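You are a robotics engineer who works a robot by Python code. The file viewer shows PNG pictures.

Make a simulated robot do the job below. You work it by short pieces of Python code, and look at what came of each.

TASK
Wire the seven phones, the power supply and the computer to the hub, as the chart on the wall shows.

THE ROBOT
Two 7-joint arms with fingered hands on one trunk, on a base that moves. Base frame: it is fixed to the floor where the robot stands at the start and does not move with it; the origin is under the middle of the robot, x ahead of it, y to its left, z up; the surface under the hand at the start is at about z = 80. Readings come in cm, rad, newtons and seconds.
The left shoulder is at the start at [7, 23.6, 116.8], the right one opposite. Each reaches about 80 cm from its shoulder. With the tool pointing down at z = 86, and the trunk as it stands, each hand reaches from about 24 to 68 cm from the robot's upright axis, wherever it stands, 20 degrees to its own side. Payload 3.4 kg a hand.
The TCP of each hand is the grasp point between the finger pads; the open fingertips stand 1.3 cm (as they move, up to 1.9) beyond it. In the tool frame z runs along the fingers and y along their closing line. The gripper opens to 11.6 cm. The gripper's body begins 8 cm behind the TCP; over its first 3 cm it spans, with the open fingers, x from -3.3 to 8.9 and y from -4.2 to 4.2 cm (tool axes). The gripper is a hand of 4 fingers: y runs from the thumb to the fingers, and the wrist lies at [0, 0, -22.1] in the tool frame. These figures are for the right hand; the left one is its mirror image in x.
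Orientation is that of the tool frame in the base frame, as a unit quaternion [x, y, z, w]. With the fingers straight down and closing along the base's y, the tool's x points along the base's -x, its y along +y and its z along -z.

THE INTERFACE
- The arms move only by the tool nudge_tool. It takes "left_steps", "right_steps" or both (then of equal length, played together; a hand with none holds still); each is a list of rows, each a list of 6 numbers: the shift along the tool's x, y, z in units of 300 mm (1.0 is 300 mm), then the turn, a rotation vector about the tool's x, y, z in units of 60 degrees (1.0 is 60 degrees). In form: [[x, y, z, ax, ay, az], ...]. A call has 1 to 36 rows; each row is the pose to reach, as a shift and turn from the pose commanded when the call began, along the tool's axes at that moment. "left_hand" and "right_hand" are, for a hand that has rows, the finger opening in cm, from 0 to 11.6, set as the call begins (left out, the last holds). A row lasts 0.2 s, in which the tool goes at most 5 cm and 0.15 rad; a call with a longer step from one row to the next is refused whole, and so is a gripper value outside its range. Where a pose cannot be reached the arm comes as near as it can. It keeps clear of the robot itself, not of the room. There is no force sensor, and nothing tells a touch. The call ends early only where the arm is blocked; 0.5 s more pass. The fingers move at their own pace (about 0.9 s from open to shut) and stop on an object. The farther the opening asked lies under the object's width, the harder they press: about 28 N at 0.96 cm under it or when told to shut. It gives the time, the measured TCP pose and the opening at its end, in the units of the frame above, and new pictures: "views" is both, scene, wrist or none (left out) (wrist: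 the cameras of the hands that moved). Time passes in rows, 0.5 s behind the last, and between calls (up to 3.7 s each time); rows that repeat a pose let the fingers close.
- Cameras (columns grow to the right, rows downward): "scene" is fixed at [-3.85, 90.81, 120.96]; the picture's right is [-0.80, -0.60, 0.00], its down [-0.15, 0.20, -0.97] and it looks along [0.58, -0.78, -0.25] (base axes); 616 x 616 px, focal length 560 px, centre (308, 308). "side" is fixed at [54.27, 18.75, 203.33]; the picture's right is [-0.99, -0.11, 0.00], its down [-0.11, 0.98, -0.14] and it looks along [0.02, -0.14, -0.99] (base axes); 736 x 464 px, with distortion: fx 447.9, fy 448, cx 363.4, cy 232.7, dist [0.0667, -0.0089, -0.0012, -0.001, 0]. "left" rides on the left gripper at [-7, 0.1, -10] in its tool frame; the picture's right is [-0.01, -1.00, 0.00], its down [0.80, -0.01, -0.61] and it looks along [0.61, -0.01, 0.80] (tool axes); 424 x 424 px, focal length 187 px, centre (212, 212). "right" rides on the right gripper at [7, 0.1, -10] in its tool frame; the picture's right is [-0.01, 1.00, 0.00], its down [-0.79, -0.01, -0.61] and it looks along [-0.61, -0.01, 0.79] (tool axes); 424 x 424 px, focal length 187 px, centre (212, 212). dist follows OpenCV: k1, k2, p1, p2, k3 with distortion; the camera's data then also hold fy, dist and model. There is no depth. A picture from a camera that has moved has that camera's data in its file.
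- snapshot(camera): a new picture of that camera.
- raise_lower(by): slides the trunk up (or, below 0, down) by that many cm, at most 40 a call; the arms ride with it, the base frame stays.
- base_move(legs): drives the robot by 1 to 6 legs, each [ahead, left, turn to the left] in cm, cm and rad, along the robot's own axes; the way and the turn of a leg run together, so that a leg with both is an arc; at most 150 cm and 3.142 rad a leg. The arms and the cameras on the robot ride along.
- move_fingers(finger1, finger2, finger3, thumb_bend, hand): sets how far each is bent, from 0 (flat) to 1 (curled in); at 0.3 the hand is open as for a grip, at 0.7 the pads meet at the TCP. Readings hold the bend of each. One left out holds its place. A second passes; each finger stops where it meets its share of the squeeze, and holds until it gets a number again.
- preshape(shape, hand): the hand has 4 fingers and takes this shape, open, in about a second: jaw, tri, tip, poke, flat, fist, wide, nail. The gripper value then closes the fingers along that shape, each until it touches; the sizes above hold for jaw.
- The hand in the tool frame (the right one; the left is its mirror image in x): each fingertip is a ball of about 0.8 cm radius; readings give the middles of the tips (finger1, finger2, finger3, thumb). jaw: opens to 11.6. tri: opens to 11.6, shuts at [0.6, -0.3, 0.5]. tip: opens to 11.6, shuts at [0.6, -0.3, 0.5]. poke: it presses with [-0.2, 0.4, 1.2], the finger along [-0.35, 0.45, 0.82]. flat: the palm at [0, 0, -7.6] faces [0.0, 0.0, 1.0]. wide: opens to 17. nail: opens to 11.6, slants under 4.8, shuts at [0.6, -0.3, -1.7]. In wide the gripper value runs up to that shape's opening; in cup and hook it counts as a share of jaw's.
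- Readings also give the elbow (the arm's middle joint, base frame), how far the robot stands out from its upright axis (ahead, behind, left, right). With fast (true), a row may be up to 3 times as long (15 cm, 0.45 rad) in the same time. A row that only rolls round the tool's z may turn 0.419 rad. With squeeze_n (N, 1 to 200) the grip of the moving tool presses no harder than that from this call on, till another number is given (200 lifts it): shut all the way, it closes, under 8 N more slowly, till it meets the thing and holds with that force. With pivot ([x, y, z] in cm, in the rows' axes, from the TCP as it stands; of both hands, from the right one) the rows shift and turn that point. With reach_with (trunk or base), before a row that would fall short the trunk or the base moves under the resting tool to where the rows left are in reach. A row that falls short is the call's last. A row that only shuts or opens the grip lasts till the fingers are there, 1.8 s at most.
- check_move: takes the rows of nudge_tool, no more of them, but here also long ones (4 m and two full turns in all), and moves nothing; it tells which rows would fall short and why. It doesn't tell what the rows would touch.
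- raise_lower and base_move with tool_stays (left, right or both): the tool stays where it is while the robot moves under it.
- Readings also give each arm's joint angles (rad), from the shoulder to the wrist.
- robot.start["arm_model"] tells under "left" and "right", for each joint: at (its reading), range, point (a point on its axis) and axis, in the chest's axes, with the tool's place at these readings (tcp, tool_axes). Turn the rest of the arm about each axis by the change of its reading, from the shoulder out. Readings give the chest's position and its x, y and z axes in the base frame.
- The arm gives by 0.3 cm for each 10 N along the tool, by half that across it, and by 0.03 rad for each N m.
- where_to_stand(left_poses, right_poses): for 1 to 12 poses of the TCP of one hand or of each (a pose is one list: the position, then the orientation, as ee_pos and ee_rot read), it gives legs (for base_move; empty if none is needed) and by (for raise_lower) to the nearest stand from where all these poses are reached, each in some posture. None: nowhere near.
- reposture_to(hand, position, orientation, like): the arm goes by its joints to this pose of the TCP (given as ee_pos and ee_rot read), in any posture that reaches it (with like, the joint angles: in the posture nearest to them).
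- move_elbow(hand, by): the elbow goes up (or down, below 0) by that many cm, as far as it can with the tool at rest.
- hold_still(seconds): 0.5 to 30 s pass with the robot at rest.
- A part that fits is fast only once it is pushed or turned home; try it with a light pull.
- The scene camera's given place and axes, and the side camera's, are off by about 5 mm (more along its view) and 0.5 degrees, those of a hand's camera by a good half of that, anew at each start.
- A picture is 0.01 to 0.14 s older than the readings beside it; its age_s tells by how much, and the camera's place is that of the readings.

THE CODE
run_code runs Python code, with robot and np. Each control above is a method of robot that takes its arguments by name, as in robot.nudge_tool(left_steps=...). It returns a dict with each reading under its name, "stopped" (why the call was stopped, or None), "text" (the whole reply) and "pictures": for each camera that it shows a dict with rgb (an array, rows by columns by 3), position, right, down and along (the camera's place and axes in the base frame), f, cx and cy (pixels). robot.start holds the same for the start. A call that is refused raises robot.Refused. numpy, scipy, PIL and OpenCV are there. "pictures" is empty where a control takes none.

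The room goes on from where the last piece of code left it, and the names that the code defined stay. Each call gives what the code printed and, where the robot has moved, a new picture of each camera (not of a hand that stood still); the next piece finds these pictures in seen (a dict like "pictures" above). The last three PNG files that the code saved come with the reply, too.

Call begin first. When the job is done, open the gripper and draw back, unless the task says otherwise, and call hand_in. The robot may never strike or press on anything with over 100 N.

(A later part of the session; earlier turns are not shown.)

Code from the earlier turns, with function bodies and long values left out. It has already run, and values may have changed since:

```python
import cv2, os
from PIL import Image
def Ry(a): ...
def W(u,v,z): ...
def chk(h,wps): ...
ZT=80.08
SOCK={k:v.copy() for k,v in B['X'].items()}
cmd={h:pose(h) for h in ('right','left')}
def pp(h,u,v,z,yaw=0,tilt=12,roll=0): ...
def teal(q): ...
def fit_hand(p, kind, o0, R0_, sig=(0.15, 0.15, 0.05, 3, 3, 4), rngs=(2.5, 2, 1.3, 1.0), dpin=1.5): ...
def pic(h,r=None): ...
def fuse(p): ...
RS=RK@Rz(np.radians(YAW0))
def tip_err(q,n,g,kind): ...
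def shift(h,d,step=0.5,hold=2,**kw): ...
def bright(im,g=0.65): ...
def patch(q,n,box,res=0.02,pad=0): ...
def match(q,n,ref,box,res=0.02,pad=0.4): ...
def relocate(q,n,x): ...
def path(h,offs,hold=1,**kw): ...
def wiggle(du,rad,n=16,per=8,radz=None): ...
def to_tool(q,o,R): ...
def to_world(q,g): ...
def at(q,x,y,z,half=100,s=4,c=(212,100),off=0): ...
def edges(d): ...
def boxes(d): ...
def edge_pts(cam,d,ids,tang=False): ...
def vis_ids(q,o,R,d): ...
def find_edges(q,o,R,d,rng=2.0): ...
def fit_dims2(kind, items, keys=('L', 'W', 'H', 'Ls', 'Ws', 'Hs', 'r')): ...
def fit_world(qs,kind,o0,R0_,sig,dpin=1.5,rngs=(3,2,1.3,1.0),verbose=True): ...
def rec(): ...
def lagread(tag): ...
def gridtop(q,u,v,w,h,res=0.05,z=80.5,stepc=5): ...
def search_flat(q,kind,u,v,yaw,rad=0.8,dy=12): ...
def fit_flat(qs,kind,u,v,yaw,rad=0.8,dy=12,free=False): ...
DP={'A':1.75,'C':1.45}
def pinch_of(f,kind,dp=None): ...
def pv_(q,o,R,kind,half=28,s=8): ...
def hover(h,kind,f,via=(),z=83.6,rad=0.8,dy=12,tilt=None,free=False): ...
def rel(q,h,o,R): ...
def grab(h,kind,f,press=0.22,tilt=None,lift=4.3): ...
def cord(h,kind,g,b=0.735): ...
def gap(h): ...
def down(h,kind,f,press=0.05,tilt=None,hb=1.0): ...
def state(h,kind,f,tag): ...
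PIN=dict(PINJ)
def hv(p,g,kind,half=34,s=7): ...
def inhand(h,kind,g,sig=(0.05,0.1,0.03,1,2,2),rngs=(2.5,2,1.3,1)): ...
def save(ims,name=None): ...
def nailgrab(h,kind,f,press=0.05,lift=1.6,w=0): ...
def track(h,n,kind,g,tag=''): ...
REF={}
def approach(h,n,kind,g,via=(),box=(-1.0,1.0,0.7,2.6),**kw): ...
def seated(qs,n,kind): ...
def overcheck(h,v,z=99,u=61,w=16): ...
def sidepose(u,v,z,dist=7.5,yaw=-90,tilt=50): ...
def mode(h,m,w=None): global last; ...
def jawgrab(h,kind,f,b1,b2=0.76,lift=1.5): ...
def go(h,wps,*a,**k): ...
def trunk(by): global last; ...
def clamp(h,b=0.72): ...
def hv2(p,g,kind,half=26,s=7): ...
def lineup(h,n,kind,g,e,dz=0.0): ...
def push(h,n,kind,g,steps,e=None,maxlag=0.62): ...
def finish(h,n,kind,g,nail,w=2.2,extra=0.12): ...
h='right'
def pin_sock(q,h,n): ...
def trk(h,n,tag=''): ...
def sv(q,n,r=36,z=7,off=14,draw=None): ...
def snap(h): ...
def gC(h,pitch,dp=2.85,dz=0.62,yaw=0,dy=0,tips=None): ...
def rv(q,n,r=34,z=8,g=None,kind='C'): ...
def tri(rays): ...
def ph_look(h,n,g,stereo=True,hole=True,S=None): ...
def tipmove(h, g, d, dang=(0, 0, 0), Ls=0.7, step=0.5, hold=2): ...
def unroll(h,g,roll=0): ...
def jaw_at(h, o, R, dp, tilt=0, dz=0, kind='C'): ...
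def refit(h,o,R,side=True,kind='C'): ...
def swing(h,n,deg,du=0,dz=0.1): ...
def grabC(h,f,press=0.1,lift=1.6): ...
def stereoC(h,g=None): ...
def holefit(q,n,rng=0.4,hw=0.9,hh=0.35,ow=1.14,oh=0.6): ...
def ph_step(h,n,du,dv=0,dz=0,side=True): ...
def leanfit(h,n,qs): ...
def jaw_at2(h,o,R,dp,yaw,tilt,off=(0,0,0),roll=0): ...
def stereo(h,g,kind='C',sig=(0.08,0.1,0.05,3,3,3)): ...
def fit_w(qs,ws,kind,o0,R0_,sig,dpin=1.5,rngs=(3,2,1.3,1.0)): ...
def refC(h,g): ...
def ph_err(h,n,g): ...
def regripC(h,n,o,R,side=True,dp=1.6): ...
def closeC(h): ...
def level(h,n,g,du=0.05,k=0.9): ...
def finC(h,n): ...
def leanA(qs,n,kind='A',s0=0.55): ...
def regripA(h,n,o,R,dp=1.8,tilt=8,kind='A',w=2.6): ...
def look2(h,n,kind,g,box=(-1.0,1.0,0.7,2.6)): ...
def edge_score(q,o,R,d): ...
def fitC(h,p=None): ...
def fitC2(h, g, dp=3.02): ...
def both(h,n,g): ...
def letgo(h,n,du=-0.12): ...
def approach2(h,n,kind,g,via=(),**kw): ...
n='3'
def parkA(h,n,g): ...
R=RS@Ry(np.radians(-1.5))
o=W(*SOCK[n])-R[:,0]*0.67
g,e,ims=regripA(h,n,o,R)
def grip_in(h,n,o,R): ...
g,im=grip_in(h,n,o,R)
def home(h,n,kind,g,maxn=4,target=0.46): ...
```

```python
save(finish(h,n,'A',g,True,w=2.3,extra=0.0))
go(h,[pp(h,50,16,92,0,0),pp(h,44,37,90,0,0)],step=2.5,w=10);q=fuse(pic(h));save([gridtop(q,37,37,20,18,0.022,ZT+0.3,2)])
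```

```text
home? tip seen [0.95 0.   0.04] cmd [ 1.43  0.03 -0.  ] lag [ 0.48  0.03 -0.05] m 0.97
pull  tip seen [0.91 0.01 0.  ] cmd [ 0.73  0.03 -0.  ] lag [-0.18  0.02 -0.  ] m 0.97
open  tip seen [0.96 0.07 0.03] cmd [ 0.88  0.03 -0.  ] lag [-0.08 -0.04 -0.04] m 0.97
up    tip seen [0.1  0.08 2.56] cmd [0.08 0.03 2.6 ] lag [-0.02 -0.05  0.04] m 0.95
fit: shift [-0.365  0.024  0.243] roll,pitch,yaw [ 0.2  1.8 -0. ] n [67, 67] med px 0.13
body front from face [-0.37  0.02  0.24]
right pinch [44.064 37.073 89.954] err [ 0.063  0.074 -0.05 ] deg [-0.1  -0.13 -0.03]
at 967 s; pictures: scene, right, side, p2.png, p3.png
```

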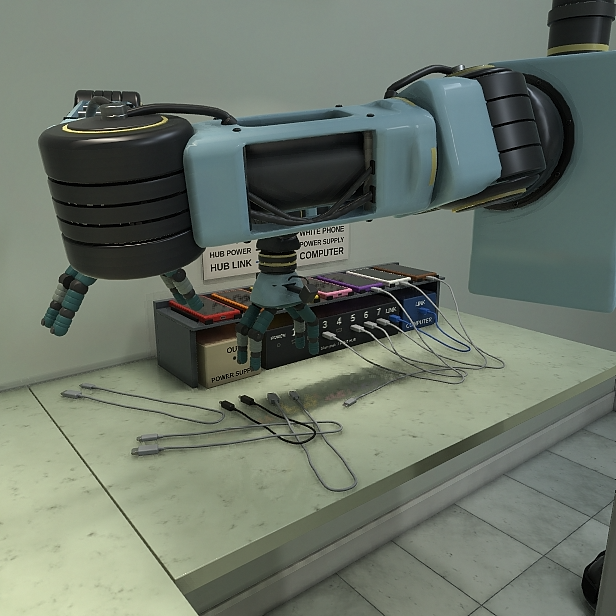

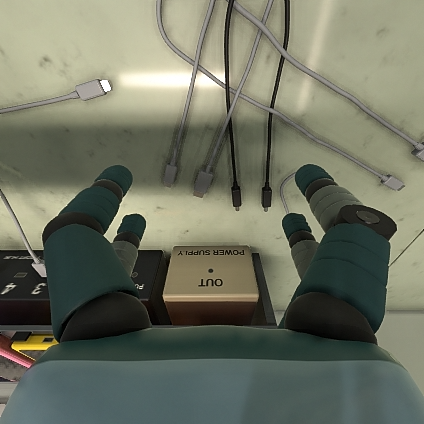

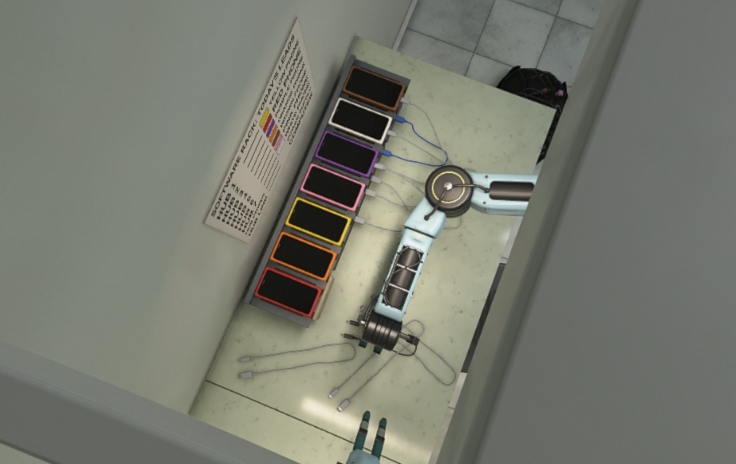

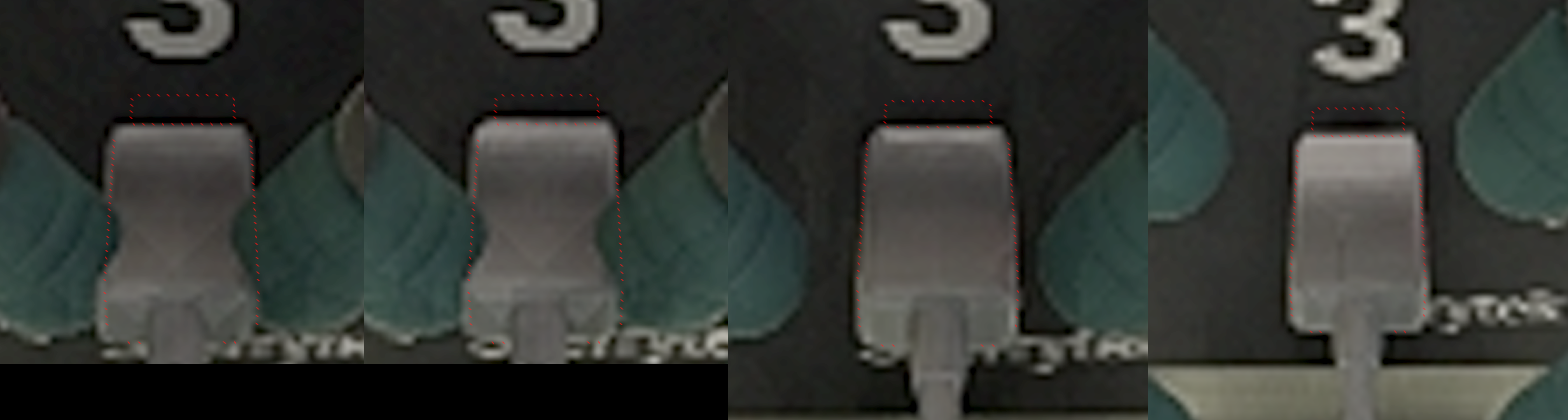

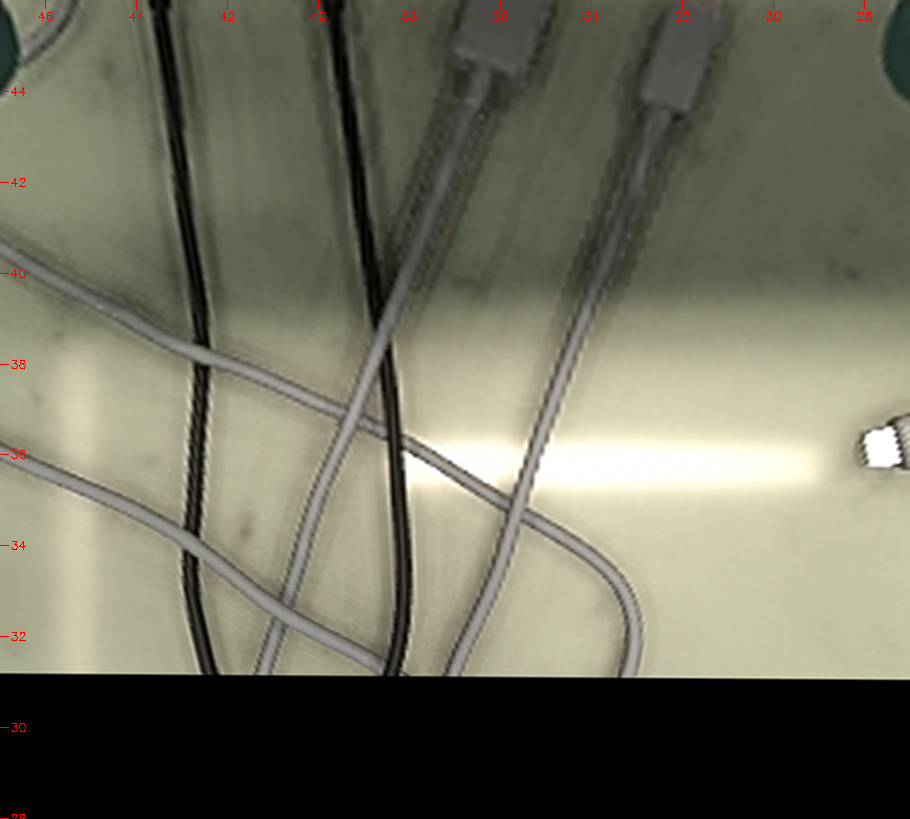

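```python
go(h,[pp(h,34,38,91,0,0)],step=2.5);q2=fuse(pic(h));save([gridtop(q2,29,39,18,18,0.022,ZT+0.3,2)])
```

```text
right pinch [33.953 38.039 90.848] err [-0.049  0.04  -0.16 ] deg [-0.08 -0.24 -0.03]
at 968 s; pictures: scene, right, side, p4.png
```

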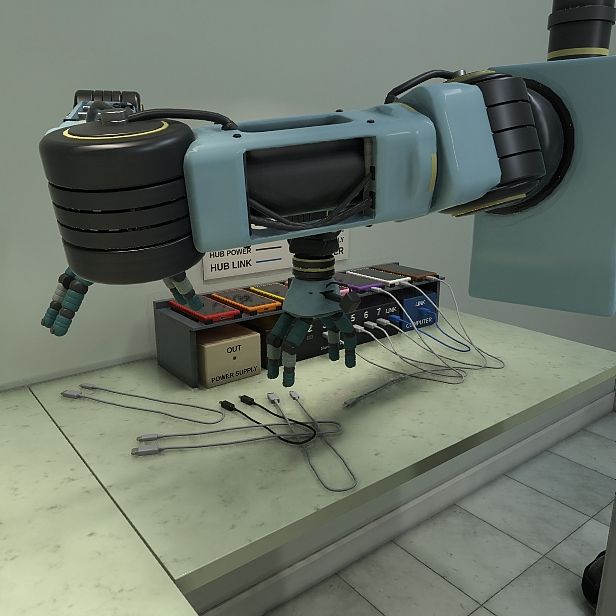

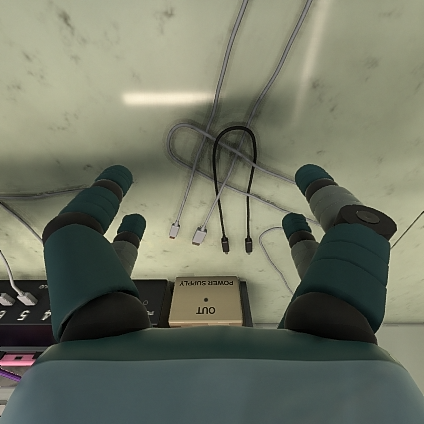

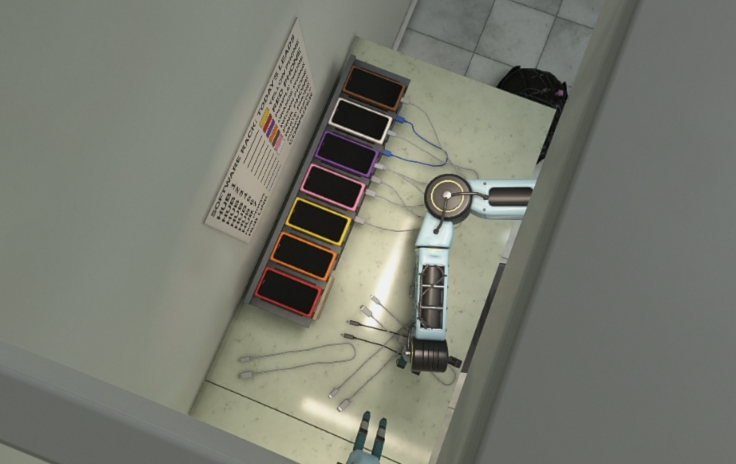

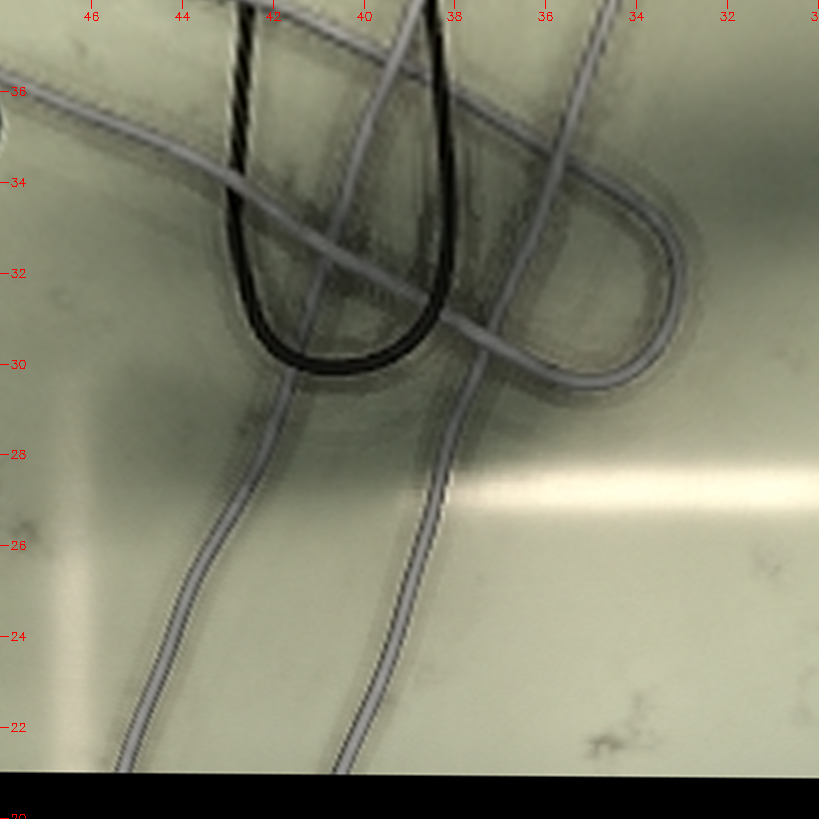

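```python
go(h,[pp(h,40,20,100,0,0),pp(h,42,8,103,0,0)],step=2.5)
L='left'
print(chk(L,[pp(L,50,56,98,20,0),pp(L,57,55,90,28,0),pp(L,58.5,56,81,28,0)]))
go(L,[pp(L,46,58,100,20,0),pp(L,56,55,92,28,0)],step=2.5);mode(L,'nail',3.0)
ql=fuse(pic(L));save([gridtop(ql,57,55,22,26,0.035,ZT+0.2,2)])
```

```text
right pinch [ 42.073   8.174 102.907] err [ 0.072  0.174 -0.1  ] deg [ 0.14 -0.21 -0.03]
left hand would fall short: row 3 (row 3: the arm is stretched; short by 3.9 cm and 0.0 rad; the last pose is in reach with the trunk moved by -10.0 cm; with reach_with the robot looks for a place from which the rows are in reach)
left fingertips at the last pose, as now bent (base frame): [[69.4, 29.5, 81.8], [73.1, 30.3, 81.8], [69.6, 46.3, 81.8], [65.9, 45.5, 81.8]]
left pinch [56.094 55.027 92.147] err [0.093 0.03  0.15 ] deg [ 0.06  0.15 -0.11]
at 979 s; pictures: scene, right, left, side, p5.png
```

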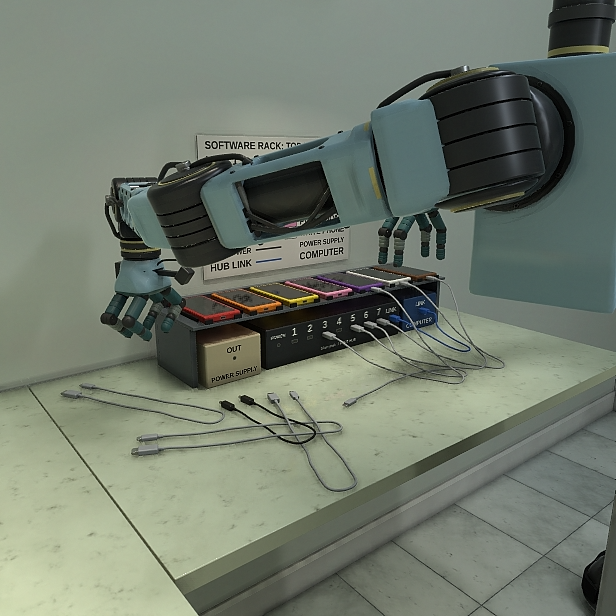

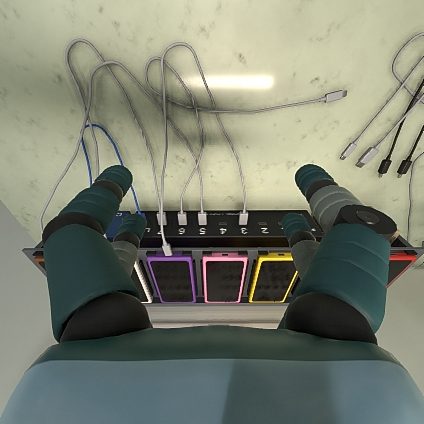

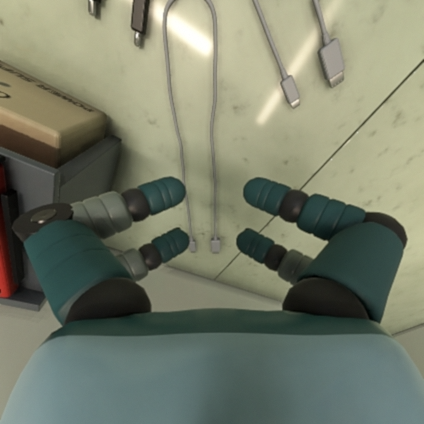

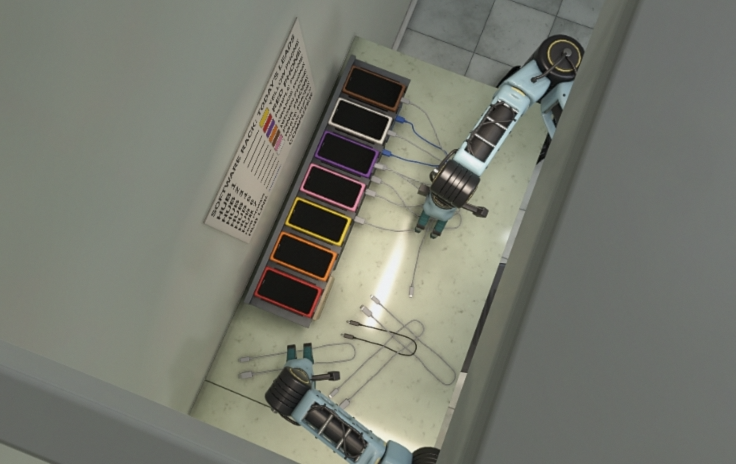

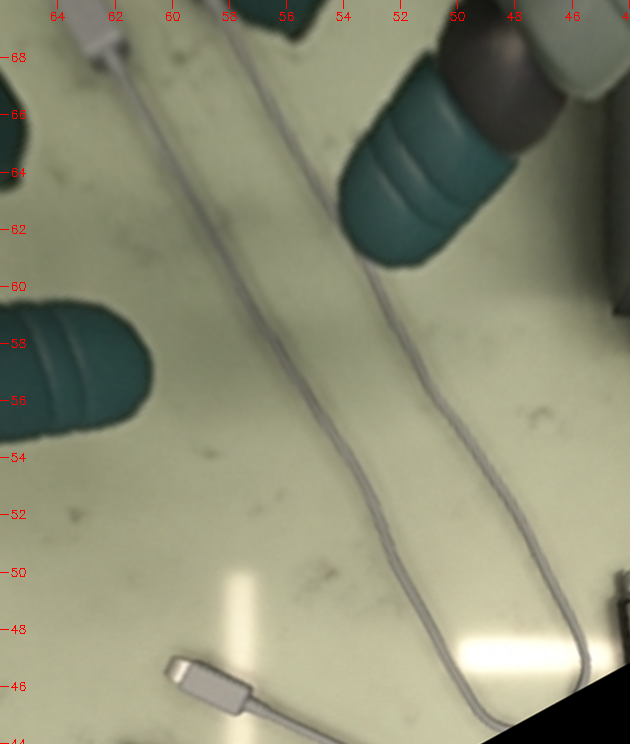

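```python
go(L,[pp(L,54,54,98,33,0)],step=2.5);go(h,[pp(h,42,8,108,0,0)],step=2.5)
trunk(-8);shift(L,[0,0,0],w=1.6,hold=4)
print(chk(L,[pp(L,58,56.3,86,33,0),pp(L,58,56.3,80.8,33,0)]))
go(L,[pp(L,58,56.3,86,33,0),pp(L,58,56.3,82.5,33,0)],step=1.5)
ql=fuse(pic(L));save([gridtop(ql,57,55.5,10,12,0.02,ZT+0.2,1)])
```

```text
left pinch [53.975 54.088 98.013] err [-0.036  0.093  0.02 ] deg [ 0.01  0.26 -0.15]
right pinch [ 41.995   8.193 107.958] err [-0.007  0.194 -0.05 ] deg [ 0.03 -0.23 -0.03]
trunk [-64.7, 29.3] [6.2, 20.75, 114.08] None
every row is in reach
left fingertips at the last pose, as now bent (base frame): [[68.0, 36.1, 80.8], [71.6, 37.2, 80.8], [70.6, 40.3, 80.9], [67.0, 39.1, 80.8]]
left pinch [58.185 56.364 82.404] err [ 0.19   0.063 -0.1  ] deg [ 0.05 -0.1   0.09]
at 988 s; pictures: scene, right, left, side, p6.png
```

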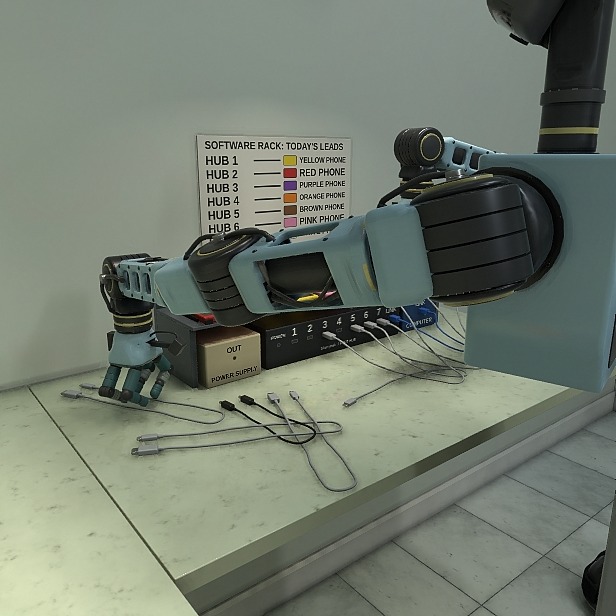

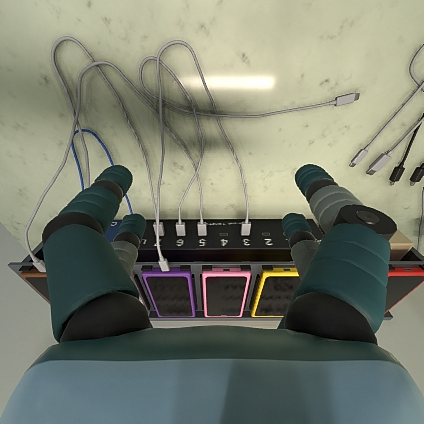

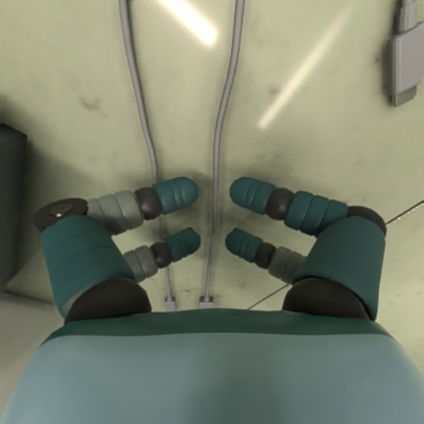

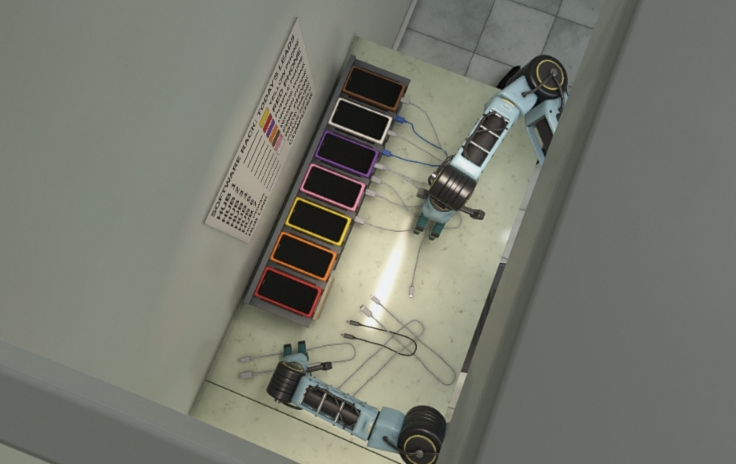

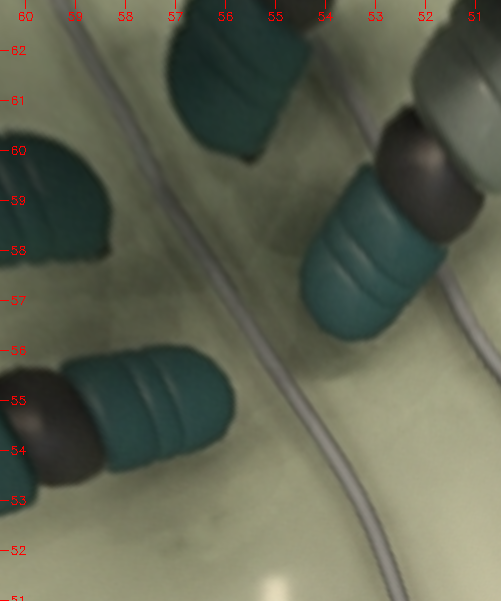

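```python
zz=(ql['tcp'][0]+ql['tcp'][1]@PIN[L])[2];t,Rc=cmd[L];zc=(t+Rc@PIN[L])[2];dz=ZT+0.8-(zz+zc)/2
path(L,[(0,0,dz+0.8),(0,0,dz+0.3),(0,0,dz-0.12)],hold=2)
shift(L,[0,0,0],w=0,squeeze_n=6,hold=6);print(pic(L)['tips'].round(2))
shift(L,[0,0,2.4],step=0.8);p=pic(L);print(p['tips'].round(2))
```

```text
[[-1.8   0.75 -1.86]
 [ 1.91  0.55 -1.81]
 [ 1.9  -0.58 -1.77]
 [-1.95 -0.6  -1.76]]
[[-1.89  0.61 -1.86]
 [ 1.91  0.55 -1.81]
 [ 1.9  -0.58 -1.77]
 [-1.95 -0.6  -1.76]]
at 993 s; pictures: scene, left, side
```

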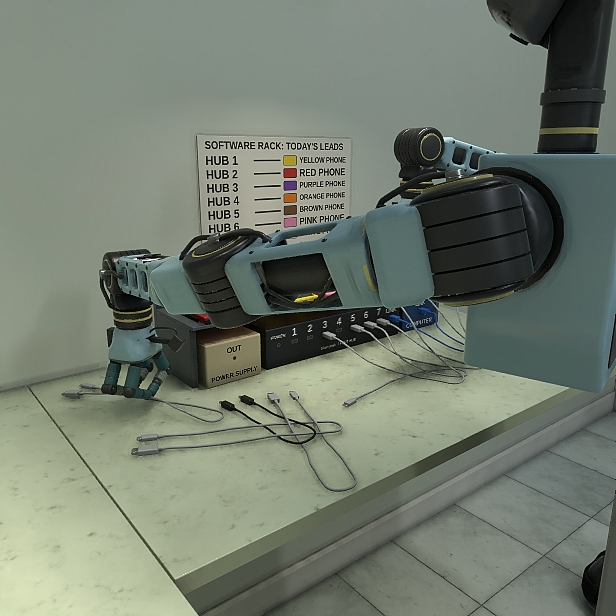

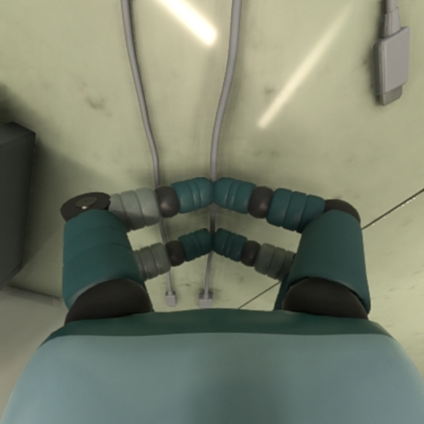

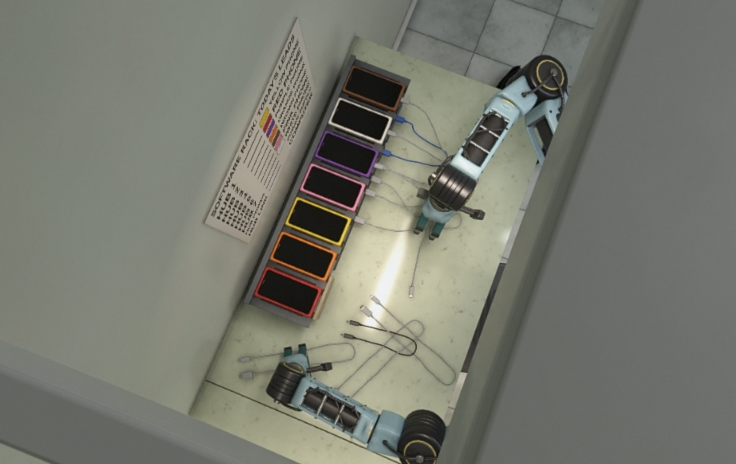

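```python
go(L,[pp(L,58.5,56.5,88,33,0),pp(L,58,56,97,33,0)],step=1.2)
trunk(8)
print(chk(L,[pp(L,48,54,105,20,0),pp(L,38,52,105,0,0),pp(L,28,48,105,-30,0),pp(L,27,38,103,-60,0)]))
go(L,[pp(L,48,54,105,20,0),pp(L,38,52,105,0,0),pp(L,28,48,105,-30,0)],step=1.5,astep=0.08)
print(pic(L)['tips'].round(2))
```

```text
left pinch [57.848 56.083 97.074] err [-0.147  0.082  0.07 ] deg [ 0.05 -0.1   0.09]
trunk [-72.7, 21.3] [6.36, 20.78, 121.77] None
every row is in reach
left fingertips at the last pose, as now bent (base frame): [[34.7, 33.0, 103.1], [35.6, 29.3, 103.1], [36.8, 29.6, 103.1], [35.9, 33.3, 103.1]]
left pinch [ 28.111  48.025 105.042] err [0.118 0.033 0.04 ] deg [ 0.1  -0.13 -0.2 ]
[[-1.89  0.61 -1.86]
 [ 1.91  0.55 -1.81]
 [ 1.9  -0.58 -1.77]
 [-1.95 -0.6  -1.76]]
at 1004 s; pictures: scene, right, left, side
```

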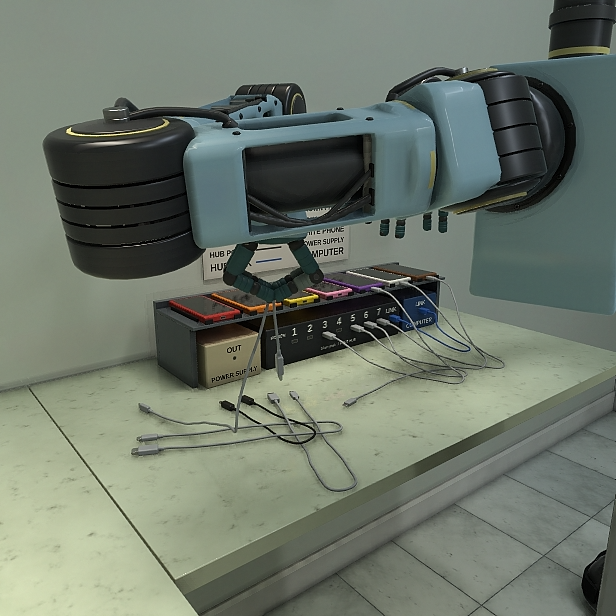

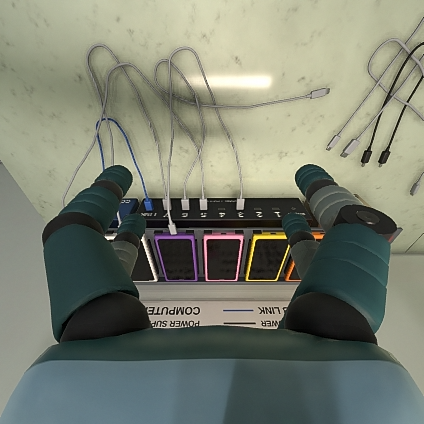

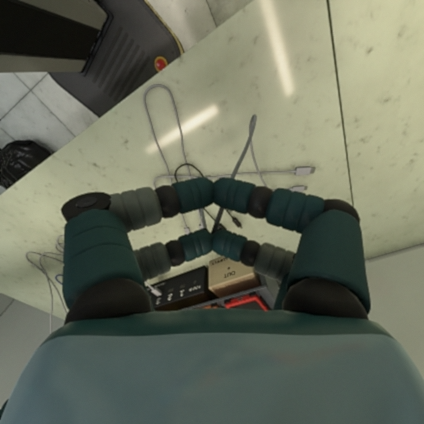

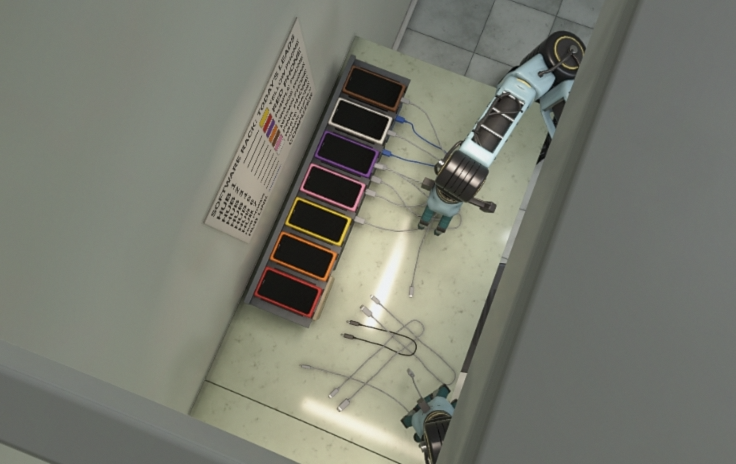

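```python
go(h,[pp(h,44,-2,106,0,0)],step=2.5)
wps=[pp(L,26,40,103,-60,0),pp(L,25.5,29,98,-70,0),pp(L,25.5,29,93,-70,0),pp(L,24.5,32,88,-72,0),pp(L,23.5,36,84,-75,0),pp(L,23,38.5,82.2,-75,0)]
print(chk(L,wps))
go(L,wps[:2],step=1.2,astep=0.08)
```

```text
right pinch [ 43.841  -2.032 105.942] err [-0.157 -0.036 -0.05 ] deg [0.08 0.24 0.09]
every row is in reach
left fingertips at the last pose, as now bent (base frame): [[31.8, 34.8, 82.3], [31.8, 31.0, 82.3], [33.0, 31.0, 82.3], [33.0, 34.8, 82.3]]
left pinch [25.424 28.987 98.158] err [-0.064 -0.006  0.16 ] deg [ 0.15 -0.21 -0.19]
at 1011 s; pictures: scene, right, left, side
```

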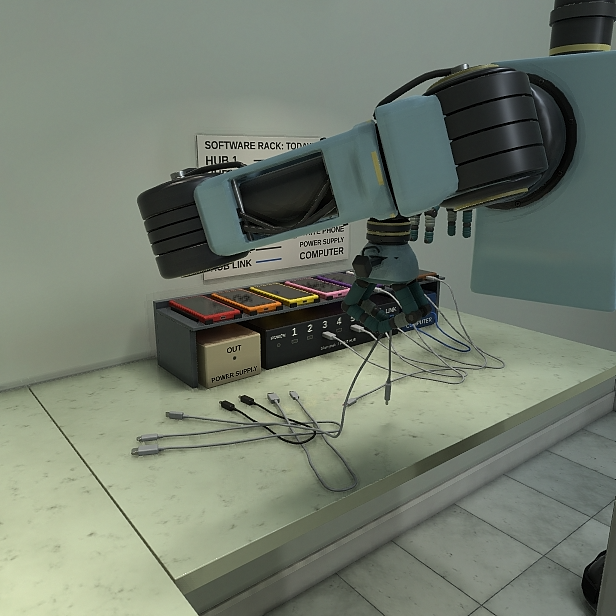

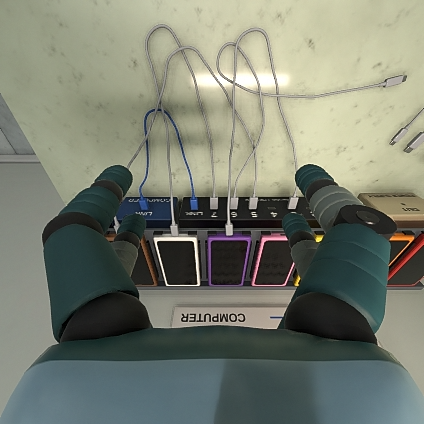

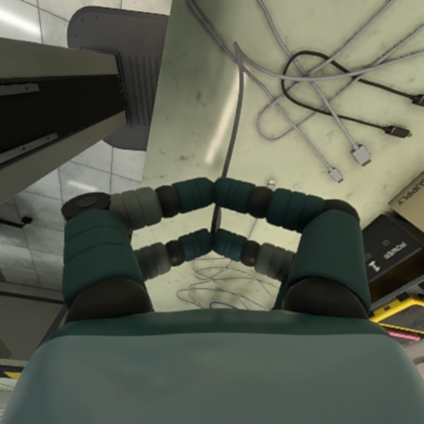

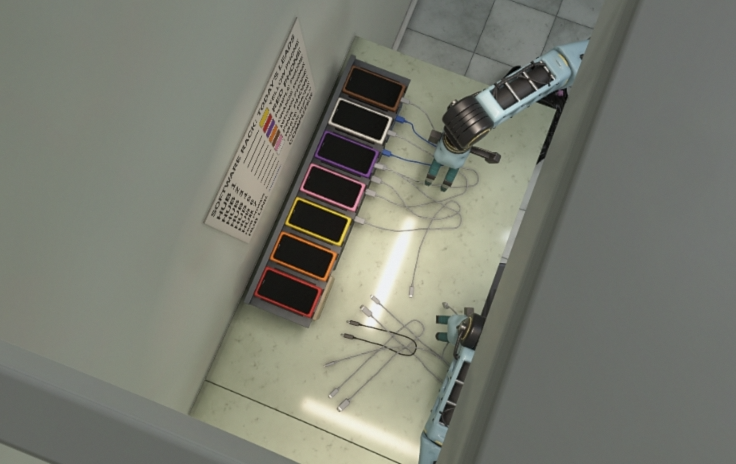

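```python
go(L,[pp(L,25.5,28,95,-70,0),pp(L,25.3,29,93,-70,0),pp(L,24.7,33,89,-72,0),pp(L,23.8,37,85,-75,0),pp(L,23.2,39.5,82.3,-75,0)],step=0.9)
shift(L,[0,0,0],w=2.5,hold=6);shift(L,[0,0,4],step=1)
go(L,[pp(L,27,44,95,-50,0),pp(L,36,56,104,0,0)],step=2.5,astep=0.12)
go(h,[pp(h,38,15,102,-20,0),pp(h,30,24,94,-40,0)],step=2.5);q=fuse(pic(h));save([gridtop(q,29,30,30,24,0.035,ZT+0.3,2)])
```

```text
left pinch [23.236 39.561 82.135] err [ 0.026  0.064 -0.16 ] deg [0.11 0.2  0.11]
left pinch [ 35.932  56.045 103.9  ] err [-0.068  0.046 -0.1  ] deg [ 0.    0.   -0.03]
right pinch [29.874 24.007 93.872] err [-0.13  -0.001 -0.12 ] deg [-0.04  0.36  0.32]
at 1028 s; pictures: scene, right, left, side, p0.png
```

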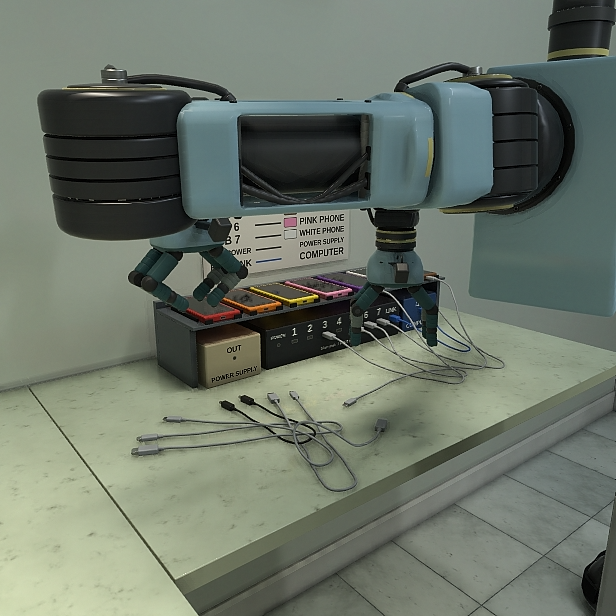

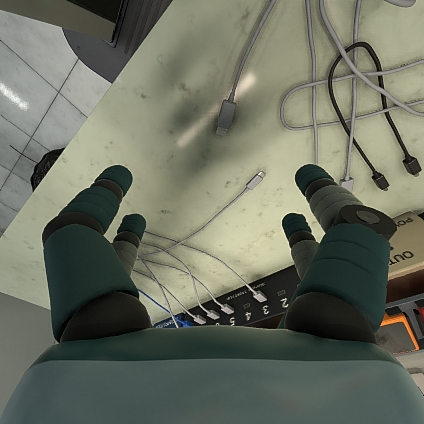

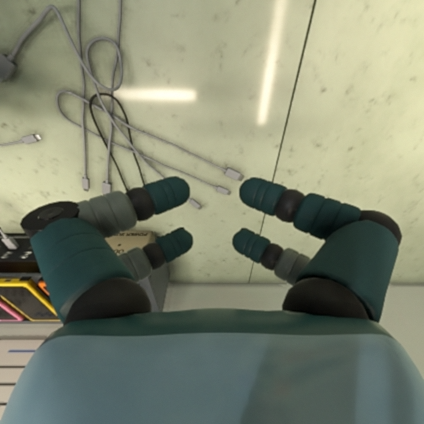

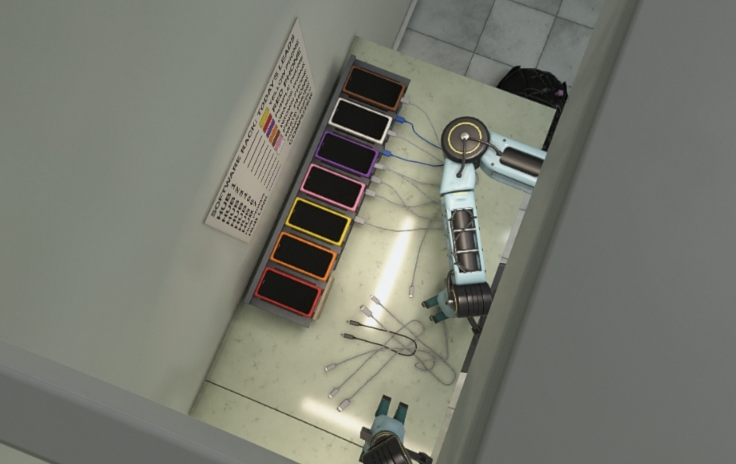

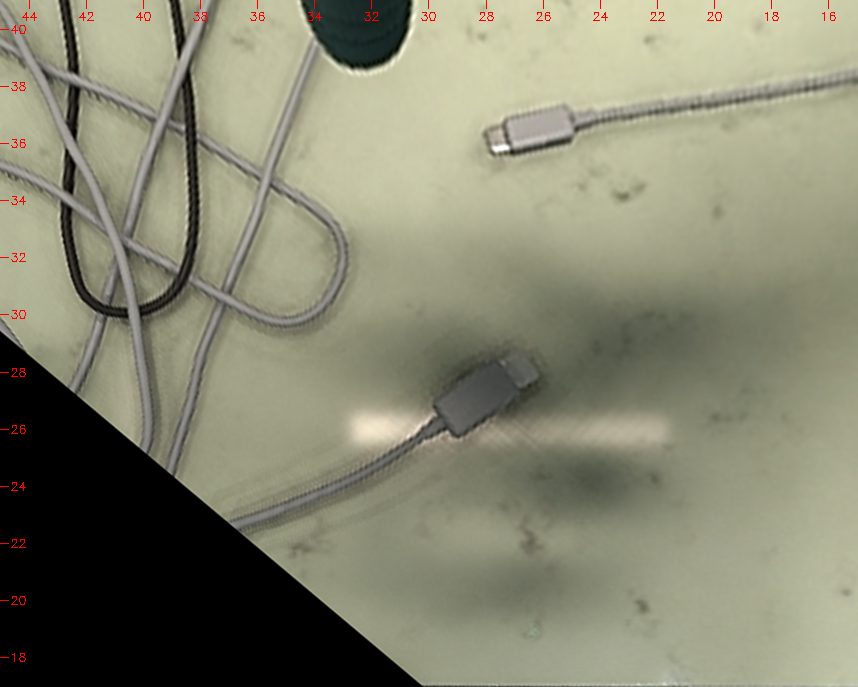

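```python
f,(o,R)=fit_flat([q],'A',27.8,27.1,-55,rad=0.4,dy=6);print(f)
print(chk(h,[pp(h,*pinch_of(f,'A'),88,f[2],0),pp(h,*pinch_of(f,'A'),81,f[2],0)]))
mode(h,'nail',2.6)
f=hover(h,'A',f,z=83,tilt=0,rad=0.25,dy=3)
```

```text
[ 27.79   27.253 -54.625]
every row is in reach
right fingertips at the last pose, as now bent (base frame): [[37.8, 25.9, 81.2], [39.1, 22.3, 81.2], [28.1, 18.4, 81.1], [26.9, 22.0, 81.1]]
right pinch [26.461 28.611 83.116] err [-0.323 -0.07   0.12 ] deg [-0.03  0.25  0.02]
plug [ 27.74  27.44 -54.79] moved [-0.05  0.18 -0.17]
at 1033 s; pictures: scene, right, side, p1.png
```

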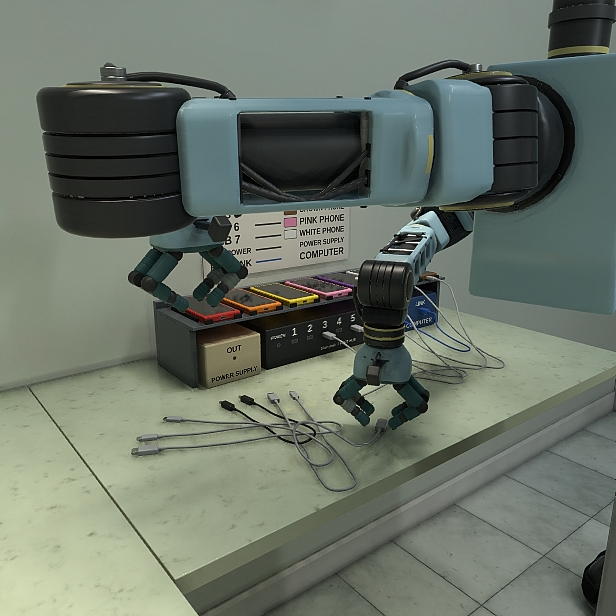

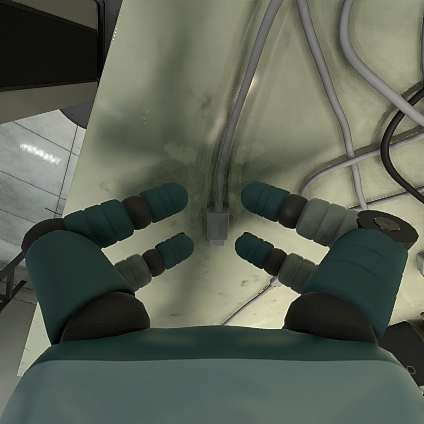

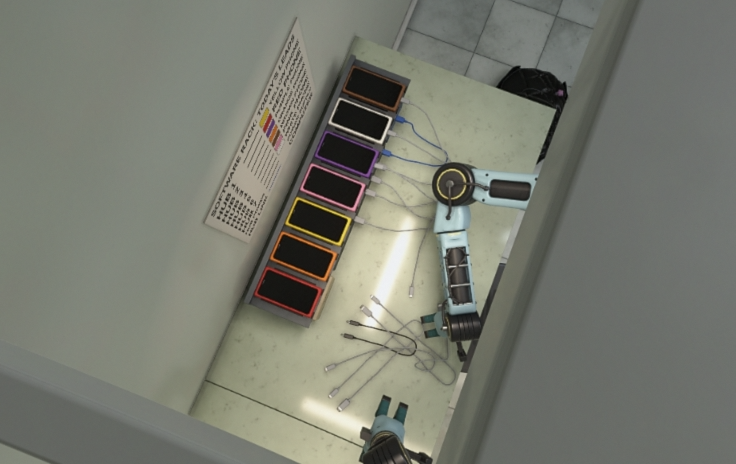

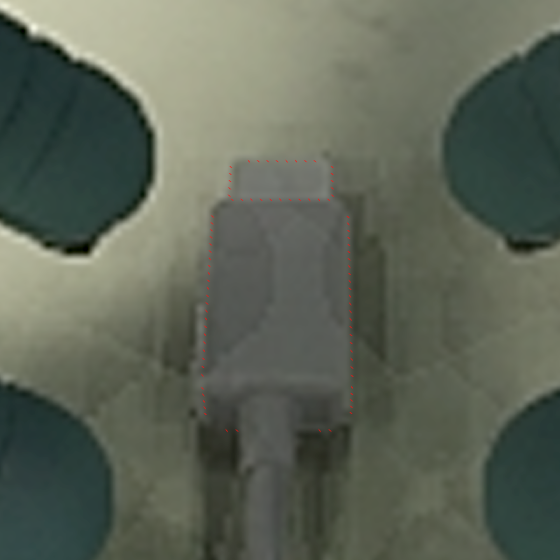

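```python
DP['A']=1.75
g,ims=nailgrab(h,'A',f,press=0.12);save(ims)
```

```text
pinch in plug frame [-1.82 -0.04  1.35] yaw -54.9
down [-1.79  0.07  0.36] read-cmd z 0.16
shut [ 1.34 -1.75 -1.44 -1.78] [ 0.66 -1.7  -0.47 -1.77]
in hand: shift [ 0.023  0.076 -0.069] roll,pitch,yaw [-0.1  0.5  0.3] n 55 med px 0.11
  pinch in plug [-1.82 -0.06  0.52] gaps 1.18 -0.47 pitch in hand 0.3
at 1039 s; pictures: scene, right, side, p2.png
```

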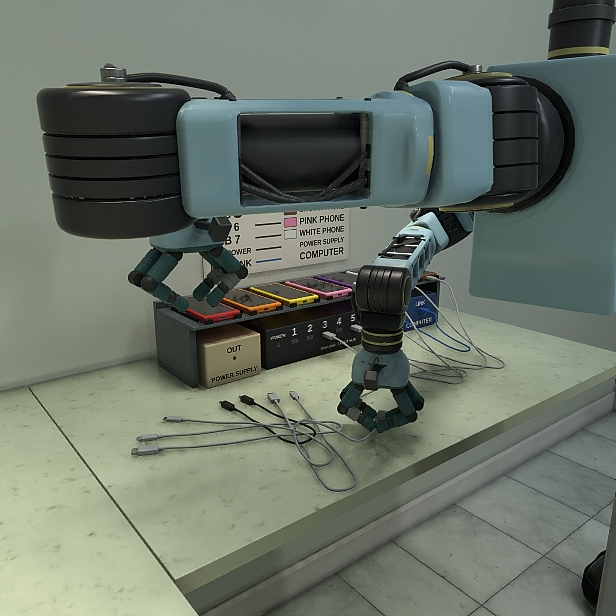

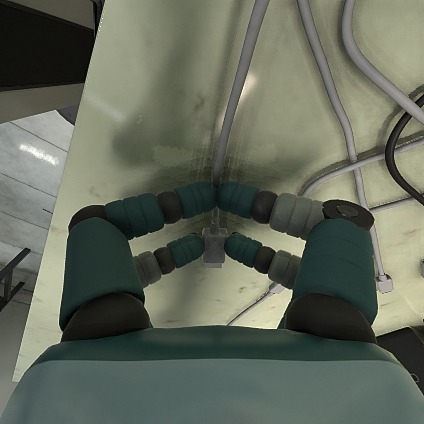

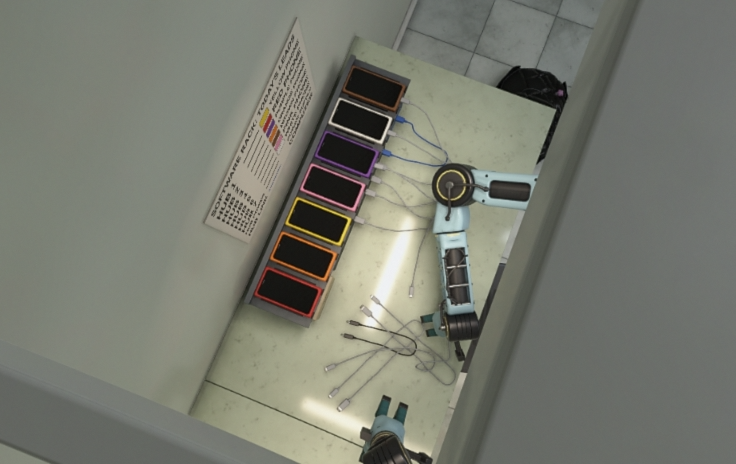

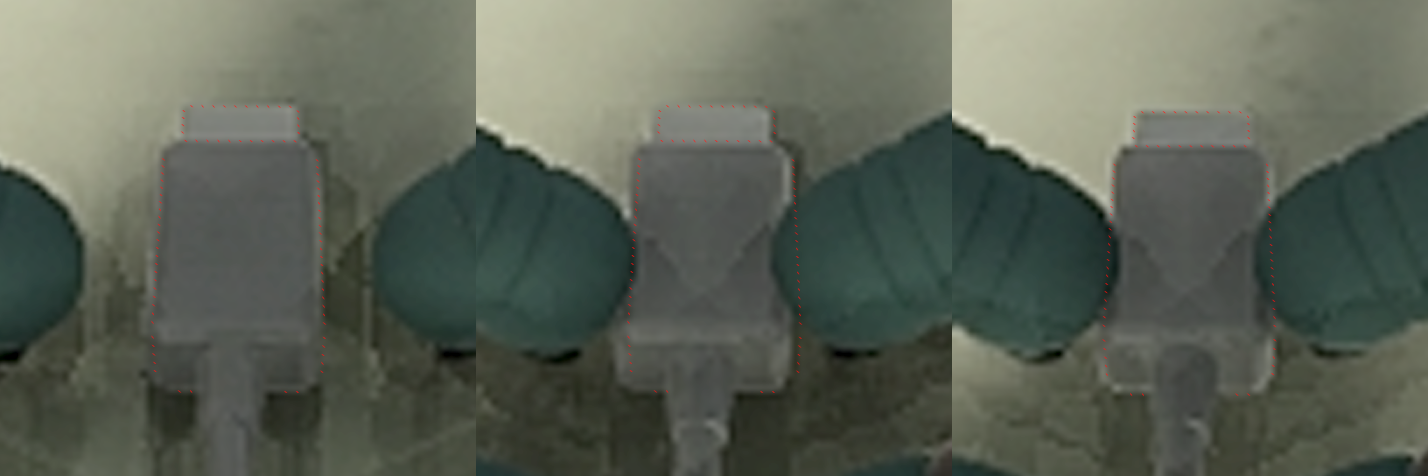

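```python
wps=[pp(h,27,22,88,-55,0),pp(h,26,15,95,-55,0)]
print(chk(h,wps+[pp(h,27,5,108,-50,0)]))
go(h,wps,step=1.5)
g,im=inhand(h,'A',g)
sd=robot.snapshot(camera='side')['pictures']['side']
Image.fromarray(cv2.resize(sd['rgb'][130:440,290:560],None,fx=3,fy=3,interpolation=cv2.INTER_CUBIC)).save('a.png')
```

```text
right hand would fall short: row 2, 3 (row 2: joint 4 at its end (1 is at the shoulder); short by 3.6 cm and 0.0 rad; the last pose is in reach with the trunk moved by -15.0 cm; with reach_with the robot looks for a place from which the rows are in reach)
right fingertips at the last pose, as now bent (base frame): [[26.3, 1.4, 108.2], [28.5, -1.7, 108.2], [25.9, -2.9, 108.3], [25.2, 0.9, 108.2]]
!! ['right hand out of reach, approached as far as the arm can: row 11 (row 11: joint 4 at its end (1 is at the shoulder); short by 0.6 cm and 0.0 rad)']
right pinch [26.358 17.359 92.586] err [ 0.365  2.357 -2.42 ] deg [-0.08 -0.22 -0.02]
Traceback (most recent call last):
  File "code205", line 3, in <module>
    go(h,wps,step=1.5)
    ~~^^^^^^^^^^^^^^^^
  File "code78", line 5, in go
    if r['bad']: raise RuntimeError('move fell short')
                 ^^^^^^^^^^^^^^^^^^^^^^^^^^^^^^^^^^^^^
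RuntimeError: move fell short
at 1042 s; pictures: scene, right, side
```

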